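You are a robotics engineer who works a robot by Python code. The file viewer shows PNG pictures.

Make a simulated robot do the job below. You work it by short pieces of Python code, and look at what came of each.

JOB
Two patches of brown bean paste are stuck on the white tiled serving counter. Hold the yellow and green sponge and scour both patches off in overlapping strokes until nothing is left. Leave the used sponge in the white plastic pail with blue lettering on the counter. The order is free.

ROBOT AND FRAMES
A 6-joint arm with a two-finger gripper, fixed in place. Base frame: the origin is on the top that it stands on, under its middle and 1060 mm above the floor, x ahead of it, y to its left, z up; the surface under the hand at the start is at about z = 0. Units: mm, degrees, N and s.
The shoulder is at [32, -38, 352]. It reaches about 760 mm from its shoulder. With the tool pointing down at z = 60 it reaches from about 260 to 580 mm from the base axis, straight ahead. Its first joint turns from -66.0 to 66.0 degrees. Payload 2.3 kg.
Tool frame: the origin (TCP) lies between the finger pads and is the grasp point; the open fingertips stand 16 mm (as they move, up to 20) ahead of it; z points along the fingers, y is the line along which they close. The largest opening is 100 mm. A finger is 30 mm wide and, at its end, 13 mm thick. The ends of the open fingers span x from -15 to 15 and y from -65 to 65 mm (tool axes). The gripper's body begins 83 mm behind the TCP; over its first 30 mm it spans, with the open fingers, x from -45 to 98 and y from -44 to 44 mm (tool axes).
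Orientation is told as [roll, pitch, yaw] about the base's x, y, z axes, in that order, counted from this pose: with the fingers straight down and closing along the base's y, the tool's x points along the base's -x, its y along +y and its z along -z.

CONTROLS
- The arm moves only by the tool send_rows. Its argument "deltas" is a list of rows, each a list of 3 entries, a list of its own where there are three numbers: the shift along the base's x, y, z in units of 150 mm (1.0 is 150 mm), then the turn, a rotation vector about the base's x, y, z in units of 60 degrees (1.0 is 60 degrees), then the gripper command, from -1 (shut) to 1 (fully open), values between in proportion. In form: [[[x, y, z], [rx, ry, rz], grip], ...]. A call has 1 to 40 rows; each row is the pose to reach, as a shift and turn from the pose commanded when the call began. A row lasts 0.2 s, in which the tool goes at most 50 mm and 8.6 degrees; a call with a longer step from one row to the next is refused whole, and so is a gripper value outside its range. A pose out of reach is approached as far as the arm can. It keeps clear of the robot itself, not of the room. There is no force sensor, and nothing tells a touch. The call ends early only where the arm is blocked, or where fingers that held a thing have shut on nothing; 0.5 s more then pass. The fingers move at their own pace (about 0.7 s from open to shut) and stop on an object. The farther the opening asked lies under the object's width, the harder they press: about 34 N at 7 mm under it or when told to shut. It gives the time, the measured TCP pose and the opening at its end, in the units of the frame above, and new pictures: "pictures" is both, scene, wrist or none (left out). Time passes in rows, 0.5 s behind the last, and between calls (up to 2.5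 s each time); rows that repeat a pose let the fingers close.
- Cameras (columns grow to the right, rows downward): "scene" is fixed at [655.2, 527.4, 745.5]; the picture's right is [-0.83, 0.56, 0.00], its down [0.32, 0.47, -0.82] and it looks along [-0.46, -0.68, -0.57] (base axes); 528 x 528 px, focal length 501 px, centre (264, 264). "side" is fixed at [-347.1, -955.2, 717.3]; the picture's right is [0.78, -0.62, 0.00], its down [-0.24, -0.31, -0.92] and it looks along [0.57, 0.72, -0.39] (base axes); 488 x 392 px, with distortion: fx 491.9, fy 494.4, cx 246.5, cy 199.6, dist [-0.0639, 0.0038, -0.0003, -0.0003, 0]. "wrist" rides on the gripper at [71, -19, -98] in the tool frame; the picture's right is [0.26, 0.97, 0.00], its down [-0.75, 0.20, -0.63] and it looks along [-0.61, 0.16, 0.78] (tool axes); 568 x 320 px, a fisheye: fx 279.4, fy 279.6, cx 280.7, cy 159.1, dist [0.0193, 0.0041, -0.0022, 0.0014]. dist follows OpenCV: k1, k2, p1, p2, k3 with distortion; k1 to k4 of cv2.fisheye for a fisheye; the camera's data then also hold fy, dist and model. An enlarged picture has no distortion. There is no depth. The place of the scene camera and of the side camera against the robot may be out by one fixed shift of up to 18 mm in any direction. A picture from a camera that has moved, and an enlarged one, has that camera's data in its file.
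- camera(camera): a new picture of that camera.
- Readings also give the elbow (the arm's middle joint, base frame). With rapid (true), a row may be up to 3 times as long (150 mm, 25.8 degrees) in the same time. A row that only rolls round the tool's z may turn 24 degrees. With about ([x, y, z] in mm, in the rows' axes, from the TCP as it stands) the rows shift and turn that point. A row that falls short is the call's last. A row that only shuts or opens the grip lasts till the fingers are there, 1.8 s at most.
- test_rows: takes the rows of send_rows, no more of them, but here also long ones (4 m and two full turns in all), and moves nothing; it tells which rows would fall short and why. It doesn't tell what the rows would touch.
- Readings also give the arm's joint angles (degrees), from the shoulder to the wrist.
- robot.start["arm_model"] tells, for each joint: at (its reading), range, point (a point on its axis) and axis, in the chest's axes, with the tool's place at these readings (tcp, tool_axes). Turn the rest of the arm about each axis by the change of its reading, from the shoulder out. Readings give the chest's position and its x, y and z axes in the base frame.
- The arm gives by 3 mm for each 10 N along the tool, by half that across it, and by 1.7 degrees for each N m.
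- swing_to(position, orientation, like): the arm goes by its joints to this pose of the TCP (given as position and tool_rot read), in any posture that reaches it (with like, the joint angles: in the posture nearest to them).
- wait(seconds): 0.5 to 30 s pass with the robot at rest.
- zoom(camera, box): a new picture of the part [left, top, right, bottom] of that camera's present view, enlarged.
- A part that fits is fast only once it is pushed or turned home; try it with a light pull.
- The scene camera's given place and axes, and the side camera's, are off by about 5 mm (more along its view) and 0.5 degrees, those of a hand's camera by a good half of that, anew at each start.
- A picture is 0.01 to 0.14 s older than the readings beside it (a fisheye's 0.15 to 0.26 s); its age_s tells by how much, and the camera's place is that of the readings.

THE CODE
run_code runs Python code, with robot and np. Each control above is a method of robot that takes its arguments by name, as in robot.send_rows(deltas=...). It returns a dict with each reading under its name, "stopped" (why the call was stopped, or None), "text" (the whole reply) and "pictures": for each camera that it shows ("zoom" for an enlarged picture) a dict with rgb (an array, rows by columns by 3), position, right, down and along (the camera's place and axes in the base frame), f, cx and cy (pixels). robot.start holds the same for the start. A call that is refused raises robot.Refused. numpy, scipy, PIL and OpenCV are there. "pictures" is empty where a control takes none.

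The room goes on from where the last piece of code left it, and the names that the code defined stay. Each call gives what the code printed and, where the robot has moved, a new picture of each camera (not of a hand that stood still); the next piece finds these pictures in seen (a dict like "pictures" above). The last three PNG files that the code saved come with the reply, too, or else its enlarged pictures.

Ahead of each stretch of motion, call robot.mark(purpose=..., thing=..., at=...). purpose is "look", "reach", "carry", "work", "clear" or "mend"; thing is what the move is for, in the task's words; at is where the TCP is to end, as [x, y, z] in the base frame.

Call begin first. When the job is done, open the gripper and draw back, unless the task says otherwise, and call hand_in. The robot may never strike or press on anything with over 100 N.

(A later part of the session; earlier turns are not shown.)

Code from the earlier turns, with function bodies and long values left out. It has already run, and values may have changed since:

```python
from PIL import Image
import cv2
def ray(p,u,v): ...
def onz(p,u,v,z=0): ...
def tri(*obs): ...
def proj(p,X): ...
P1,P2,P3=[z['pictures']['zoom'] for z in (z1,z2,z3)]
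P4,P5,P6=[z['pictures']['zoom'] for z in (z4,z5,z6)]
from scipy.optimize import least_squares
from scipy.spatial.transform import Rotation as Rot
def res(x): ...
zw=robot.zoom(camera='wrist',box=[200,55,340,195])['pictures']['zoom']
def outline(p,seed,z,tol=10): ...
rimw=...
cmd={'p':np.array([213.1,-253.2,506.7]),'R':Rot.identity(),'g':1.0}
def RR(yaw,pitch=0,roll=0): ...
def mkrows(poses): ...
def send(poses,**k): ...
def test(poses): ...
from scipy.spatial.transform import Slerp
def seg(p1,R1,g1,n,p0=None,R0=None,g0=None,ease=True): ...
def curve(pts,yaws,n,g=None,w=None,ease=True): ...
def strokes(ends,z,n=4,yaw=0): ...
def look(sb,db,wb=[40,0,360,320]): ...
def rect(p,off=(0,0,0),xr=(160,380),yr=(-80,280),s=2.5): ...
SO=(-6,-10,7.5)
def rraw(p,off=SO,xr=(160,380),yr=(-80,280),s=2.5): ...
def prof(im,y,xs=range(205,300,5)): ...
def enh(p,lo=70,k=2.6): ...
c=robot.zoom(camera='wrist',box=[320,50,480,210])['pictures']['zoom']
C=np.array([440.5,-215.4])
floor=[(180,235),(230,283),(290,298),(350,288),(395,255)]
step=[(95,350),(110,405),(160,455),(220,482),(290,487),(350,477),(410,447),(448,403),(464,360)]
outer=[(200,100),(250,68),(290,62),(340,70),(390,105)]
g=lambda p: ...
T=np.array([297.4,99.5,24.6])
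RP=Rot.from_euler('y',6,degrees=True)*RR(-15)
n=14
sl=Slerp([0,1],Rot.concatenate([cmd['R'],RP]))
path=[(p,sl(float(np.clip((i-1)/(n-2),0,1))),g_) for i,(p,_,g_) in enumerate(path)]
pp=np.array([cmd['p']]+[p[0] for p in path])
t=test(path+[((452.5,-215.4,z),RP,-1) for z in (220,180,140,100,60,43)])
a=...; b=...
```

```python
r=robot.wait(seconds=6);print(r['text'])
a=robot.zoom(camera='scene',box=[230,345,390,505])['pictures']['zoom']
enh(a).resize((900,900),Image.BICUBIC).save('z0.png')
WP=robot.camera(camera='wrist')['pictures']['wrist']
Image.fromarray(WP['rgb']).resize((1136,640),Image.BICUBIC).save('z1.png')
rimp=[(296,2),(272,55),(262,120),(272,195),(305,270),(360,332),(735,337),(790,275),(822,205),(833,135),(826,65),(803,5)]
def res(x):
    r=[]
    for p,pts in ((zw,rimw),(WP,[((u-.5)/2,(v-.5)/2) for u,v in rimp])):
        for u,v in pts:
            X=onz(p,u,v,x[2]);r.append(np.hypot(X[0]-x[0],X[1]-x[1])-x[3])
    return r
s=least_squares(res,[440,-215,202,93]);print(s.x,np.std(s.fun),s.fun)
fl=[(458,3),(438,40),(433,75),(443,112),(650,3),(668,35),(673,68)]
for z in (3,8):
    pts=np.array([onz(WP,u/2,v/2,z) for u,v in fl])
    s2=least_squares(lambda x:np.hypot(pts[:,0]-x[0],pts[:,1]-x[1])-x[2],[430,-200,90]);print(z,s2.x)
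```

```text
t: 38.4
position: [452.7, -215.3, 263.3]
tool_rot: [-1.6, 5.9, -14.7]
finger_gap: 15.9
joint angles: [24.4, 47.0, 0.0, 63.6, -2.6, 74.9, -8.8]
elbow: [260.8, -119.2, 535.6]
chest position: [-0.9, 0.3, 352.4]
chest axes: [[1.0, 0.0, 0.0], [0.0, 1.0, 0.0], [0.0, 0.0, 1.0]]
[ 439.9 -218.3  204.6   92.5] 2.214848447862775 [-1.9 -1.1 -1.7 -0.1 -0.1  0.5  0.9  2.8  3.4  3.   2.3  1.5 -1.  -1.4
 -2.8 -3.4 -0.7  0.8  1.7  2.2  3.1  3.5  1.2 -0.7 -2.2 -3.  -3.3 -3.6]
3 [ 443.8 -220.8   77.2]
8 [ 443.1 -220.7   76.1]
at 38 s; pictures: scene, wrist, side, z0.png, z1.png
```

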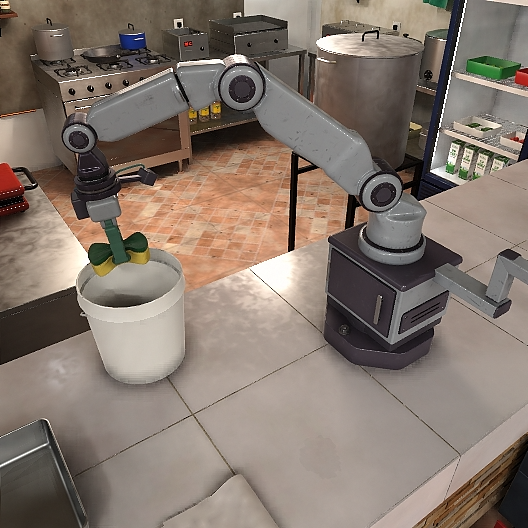

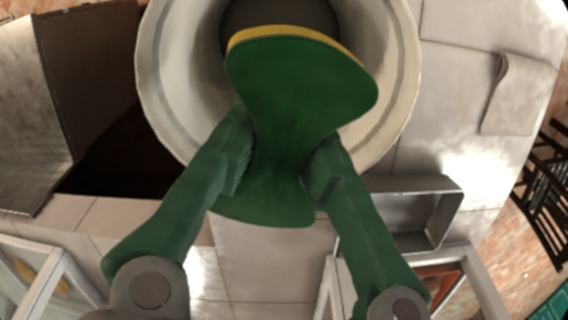

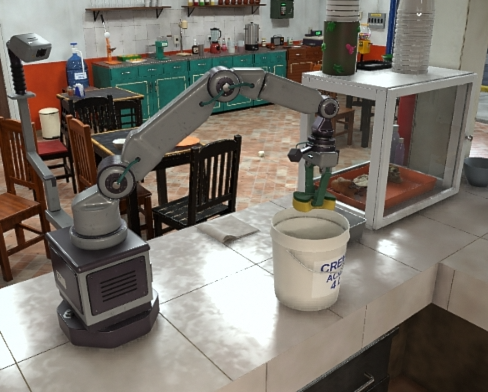

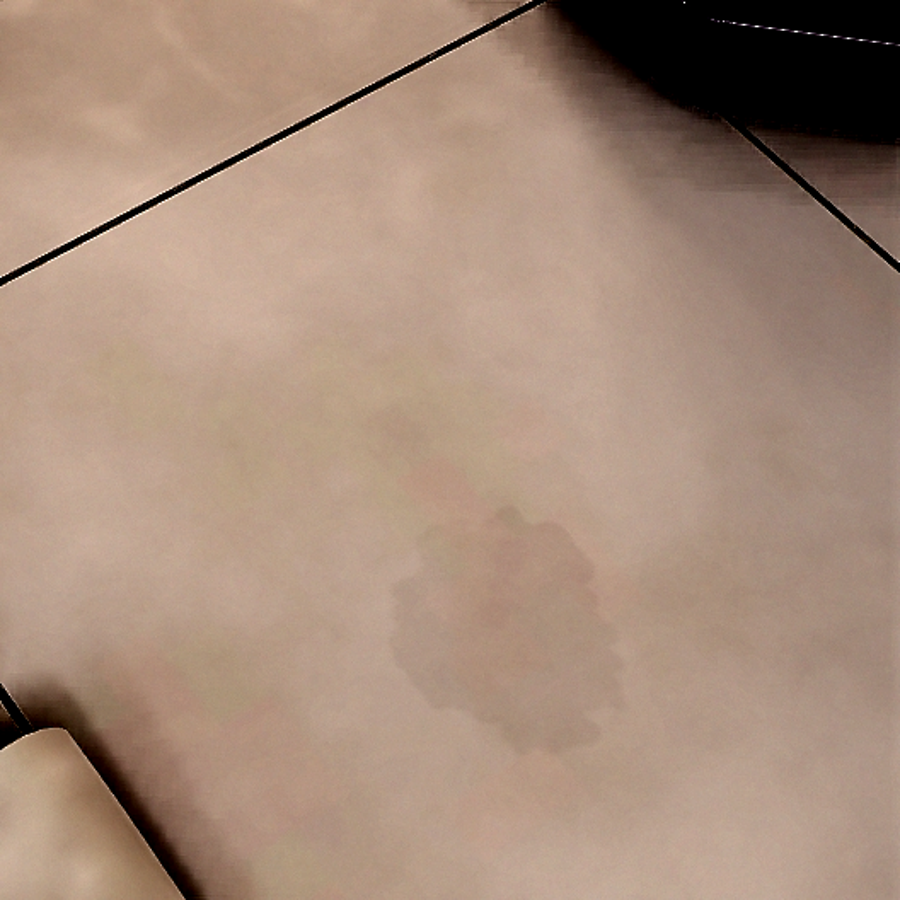

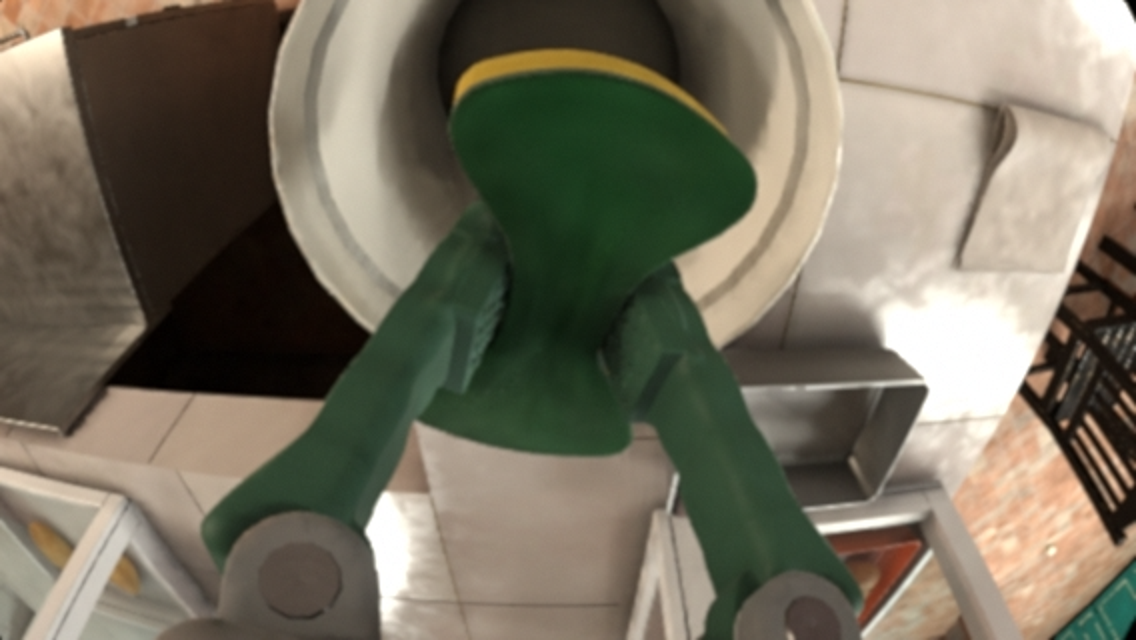

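```python
now=robot.zoom(camera='scene',box=[250,365,370,485])['pictures']['zoom']
A=cv2.GaussianBlur(P2['rgb'].astype(float),(0,0),1.5);B=cv2.GaussianBlur(now['rgb'].astype(float),(0,0),1.5)
ratio=(B/A).mean(2);m=np.median(ratio)
D=np.clip(128+(ratio/m-1)*1500,0,255).astype(np.uint8)
Image.fromarray(np.hstack([np.array(enh(P2,90,4)),np.array(enh(now,90,4)),np.dstack([D]*3)])).save('z0.png')
rimp=[(301,2),(278,55),(269,120),(279,195),(313,272),(366,328),(738,340),(798,272),(830,205),(842,140),(835,65),(811,5)]
s=least_squares(res,[440,-215,202,93]);print(s.x,np.std(s.fun),s.fun)
pts=np.array([onz(WP,(u-.5)/2,(v-.5)/2,s.x[2]) for u,v in rimp])
s2=least_squares(lambda x:np.hypot(pts[:,0]-x[0],pts[:,1]-x[1])-x[2],[430,-200,90]);print(s2.x)
inner=[(345,2),(322,60),(318,120),(326,190),(355,245),(400,292),(695,295),(745,255),(785,190),(797,130),(790,65),(765,3)]
for z in (175,180):
    pts=np.array([onz(WP,(u-.5)/2,(v-.5)/2,z) for u,v in inner])
    s2=least_squares(lambda x:np.hypot(pts[:,0]-x[0],pts[:,1]-x[1])-x[2],[430,-200,90]);print(z,s2.x)
```

```text
[ 440.6 -216.7  203.4   93. ] 1.2658061182271254 [-0.6  0.  -0.9  0.3 -0.2 -0.1 -0.2  1.3  1.8  1.4  0.9  0.5 -1.3 -1.2
 -2.  -2.2 -0.5  0.6  0.9  1.3  2.3  1.5  2.   0.  -0.6 -1.  -1.5 -2.3]
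[ 442.9 -217.7   93.2]
175 [ 441.5 -218.3   88.3]
180 [ 440.2 -218.2   86. ]
at 38 s; pictures: z0.png
```

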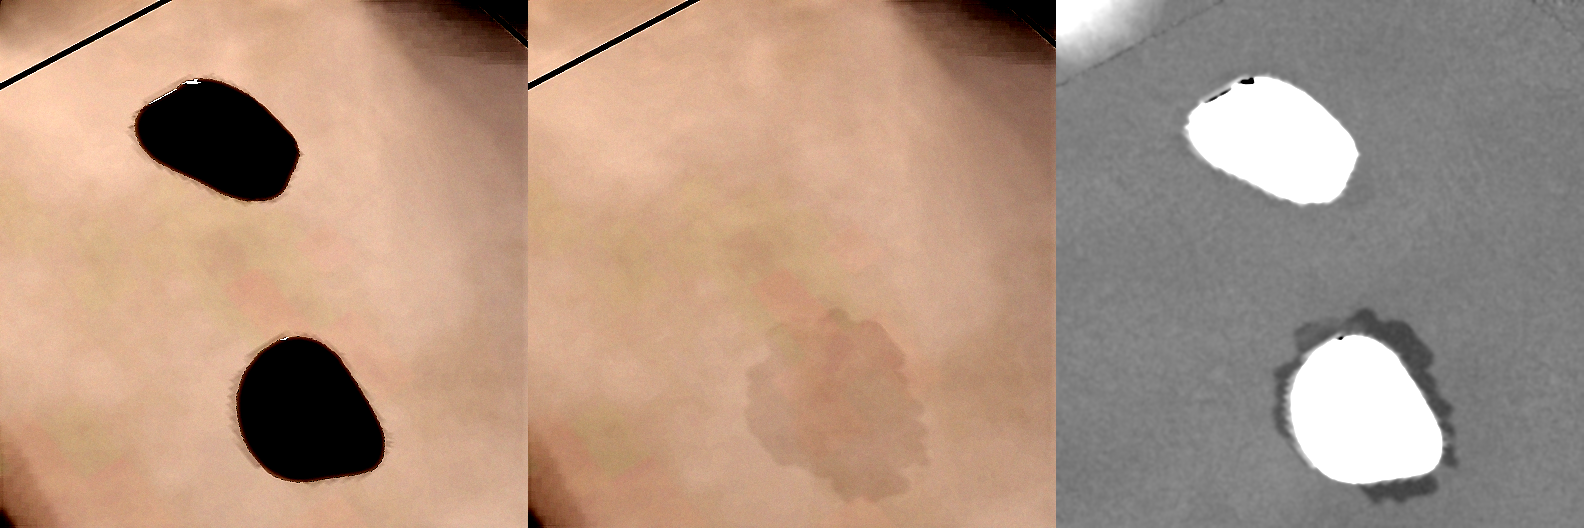

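```python
path=seg((454.5,-217.3,43),RP,-1,10)
path=[(np.array([454.5 if i>1 else p[0]*.5+454.5*.5,-217.3 if i>1 else p[1]*.5-217.3*.5,p[2]]),R,g_) for i,(p,R,g_) in enumerate(path)]
robot.mark(purpose='carry',thing='used sponge into the white plastic pail',at=[454.5,-217.3,43])
r=send(path)
a=robot.zoom(camera='scene',box=[55,235,215,395])['pictures']['zoom']
Image.fromarray(np.hstack([P5['rgb'],a['rgb']])).save('z0.png')
now=robot.zoom(camera='scene',box=[250,365,370,485])['pictures']['zoom']
enh(now,90,4).save('z1.png')
w=robot.camera(camera='wrist')['pictures']['wrist'];g(w).save('z2.png')
```

```text
t: 40.8
position: [455.7, -216.7, 41.7]
tool_rot: [-1.6, 5.9, -14.7]
finger_gap: 15.9
joint angles: [24.4, 72.6, 0.0, 65.0, -3.5, 47.8, -7.3]
elbow: [309.4, -142.5, 413.5]
joints allow a turn about the tool's z of: [180.0, -160.0]
chest position: [-0.9, 0.3, 352.4]
chest axes: [[1.0, 0.0, 0.0], [0.0, 1.0, 0.0], [0.0, 0.0, 1.0]]
at 41 s; pictures: scene, wrist, side, z0.png, z1.png, z2.png
```

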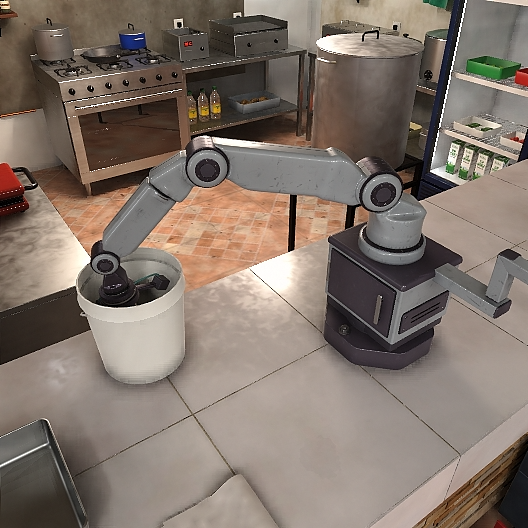

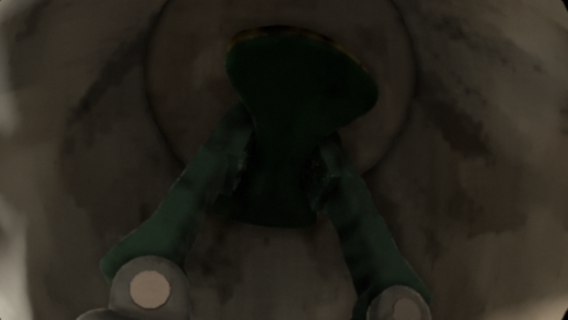

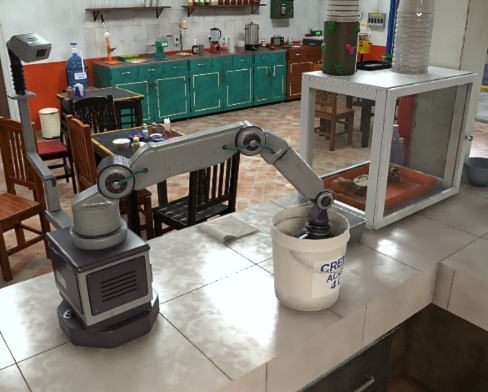

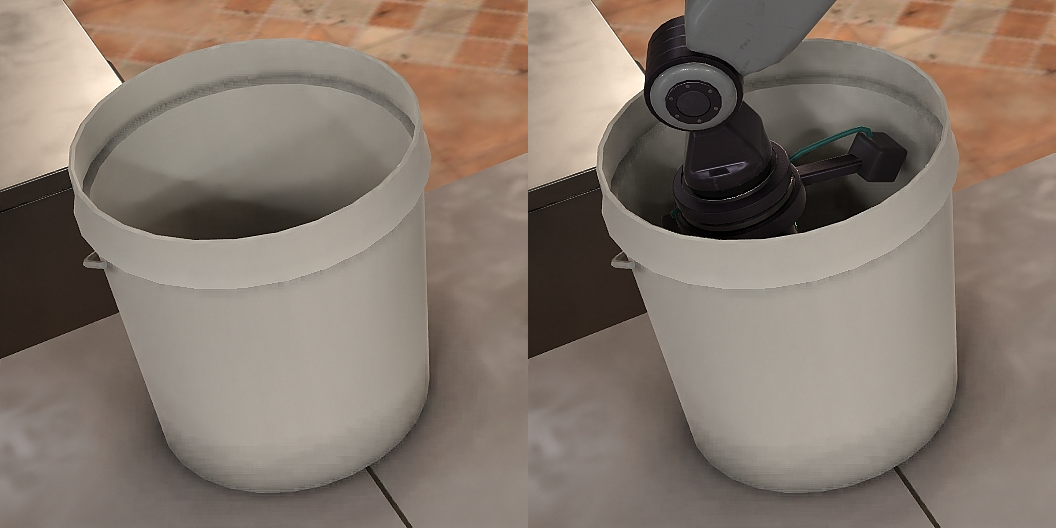

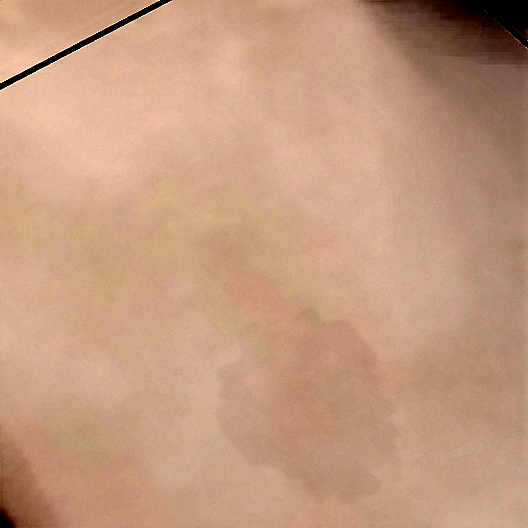

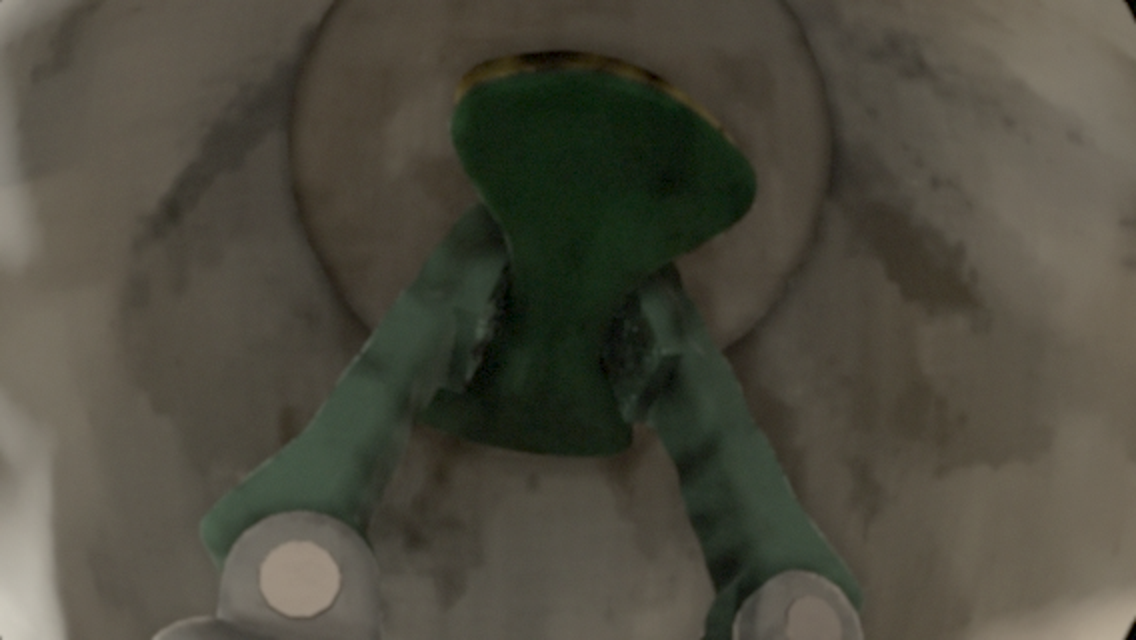

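```python
robot.mark(purpose='clear',thing='used sponge in the white plastic pail',at=[454.5,-217.3,310])
p0=cmd['p'].copy()
path=[(p0,RP,0.62)]
up=seg((454.5,-217.3,310),RP,0.62,10,g0=0.62)
path+=[(p,R,0.62 if p[2]<235 else 1.0) for p,R,_ in up]
r=send(path)
a=robot.zoom(camera='scene',box=[55,235,215,395])['pictures']['zoom']
Image.fromarray(np.hstack([P5['rgb'],a['rgb']])).save('z0.png')
now=robot.zoom(camera='scene',box=[250,365,370,485])['pictures']['zoom']
wide=robot.zoom(camera='scene',box=[180,280,420,520])['pictures']['zoom']
Image.fromarray(np.hstack([np.array(enh(now,90,4)),wide['rgb']])).save('z1.png')
w=robot.zoom(camera='wrist',box=[190,0,370,160])['pictures']['zoom'];g(w).resize((700,700)).save('z2.png')
```

```text
t: 44.1
position: [454.9, -217.5, 309.3]
tool_rot: [-1.6, 5.5, -15.3]
finger_gap: 99.7
joint angles: [24.5, 45.3, 0.0, 55.6, -2.5, 84.4, -9.0]
elbow: [252.6, -116.9, 541.5]
joints allow a turn about the tool's z of: [180.0, -160.0]
chest position: [-0.9, 0.3, 352.4]
chest axes: [[1.0, 0.0, 0.0], [0.0, 1.0, 0.0], [0.0, 0.0, 1.0]]
at 44 s; pictures: scene, wrist, side, z0.png, z1.png, z2.png
```

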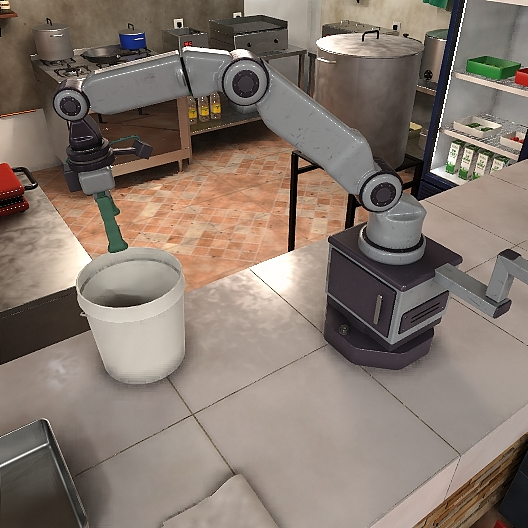

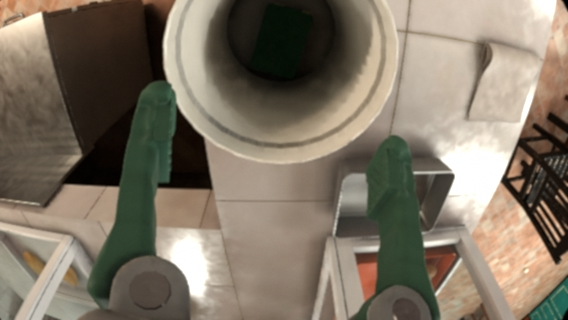

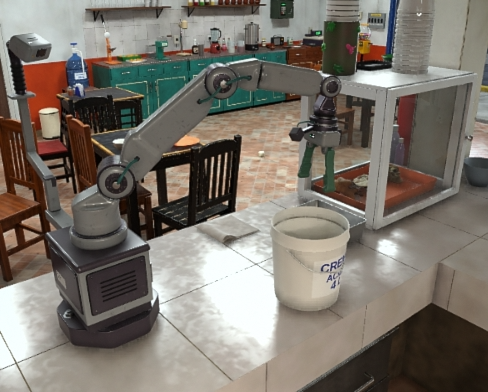

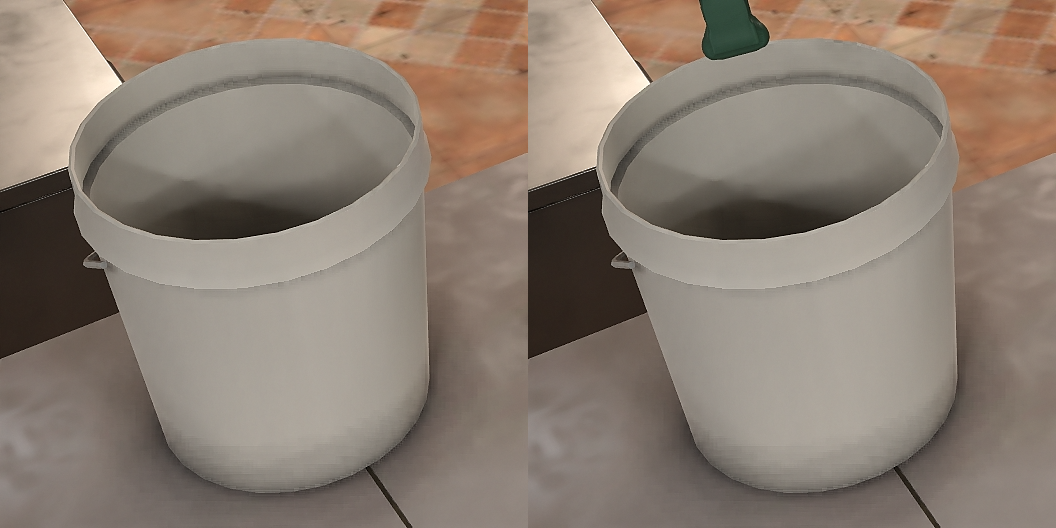

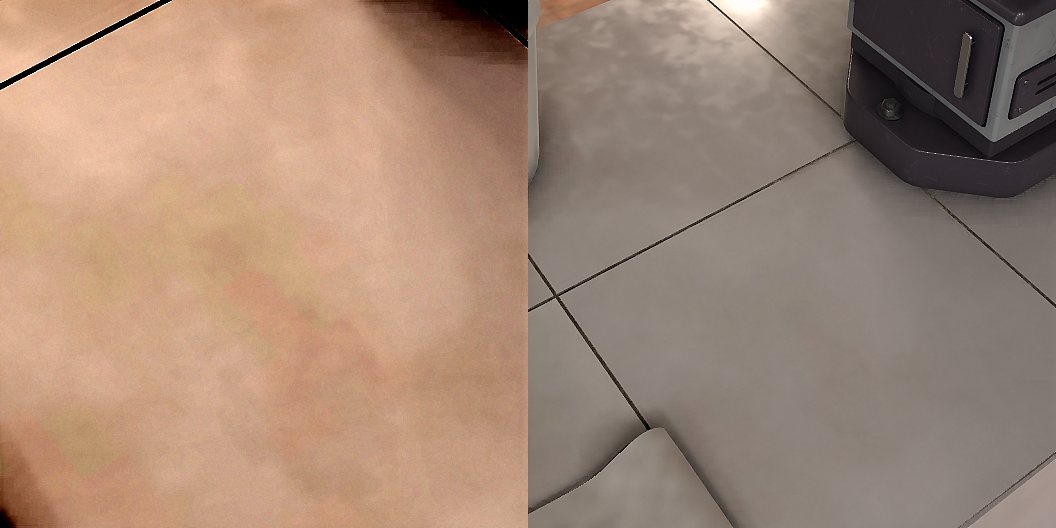

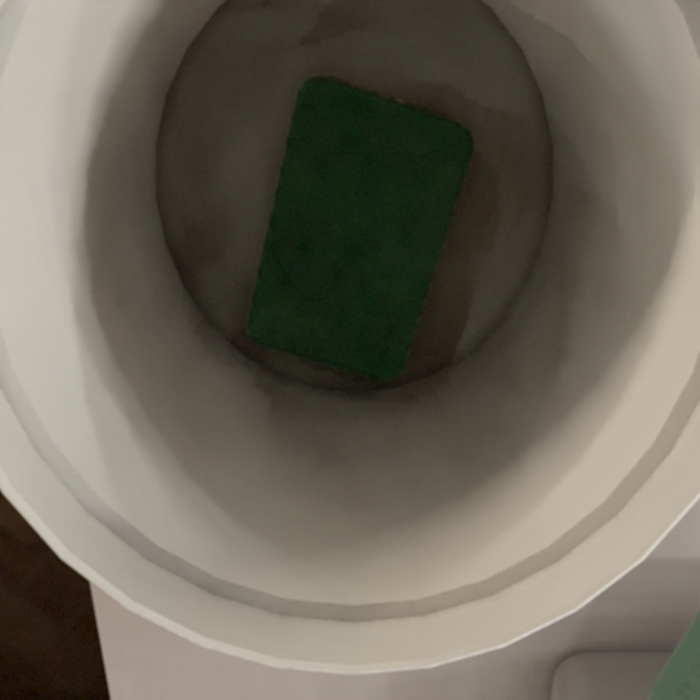

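Request:
hand_in()

```text
Handed in.
```

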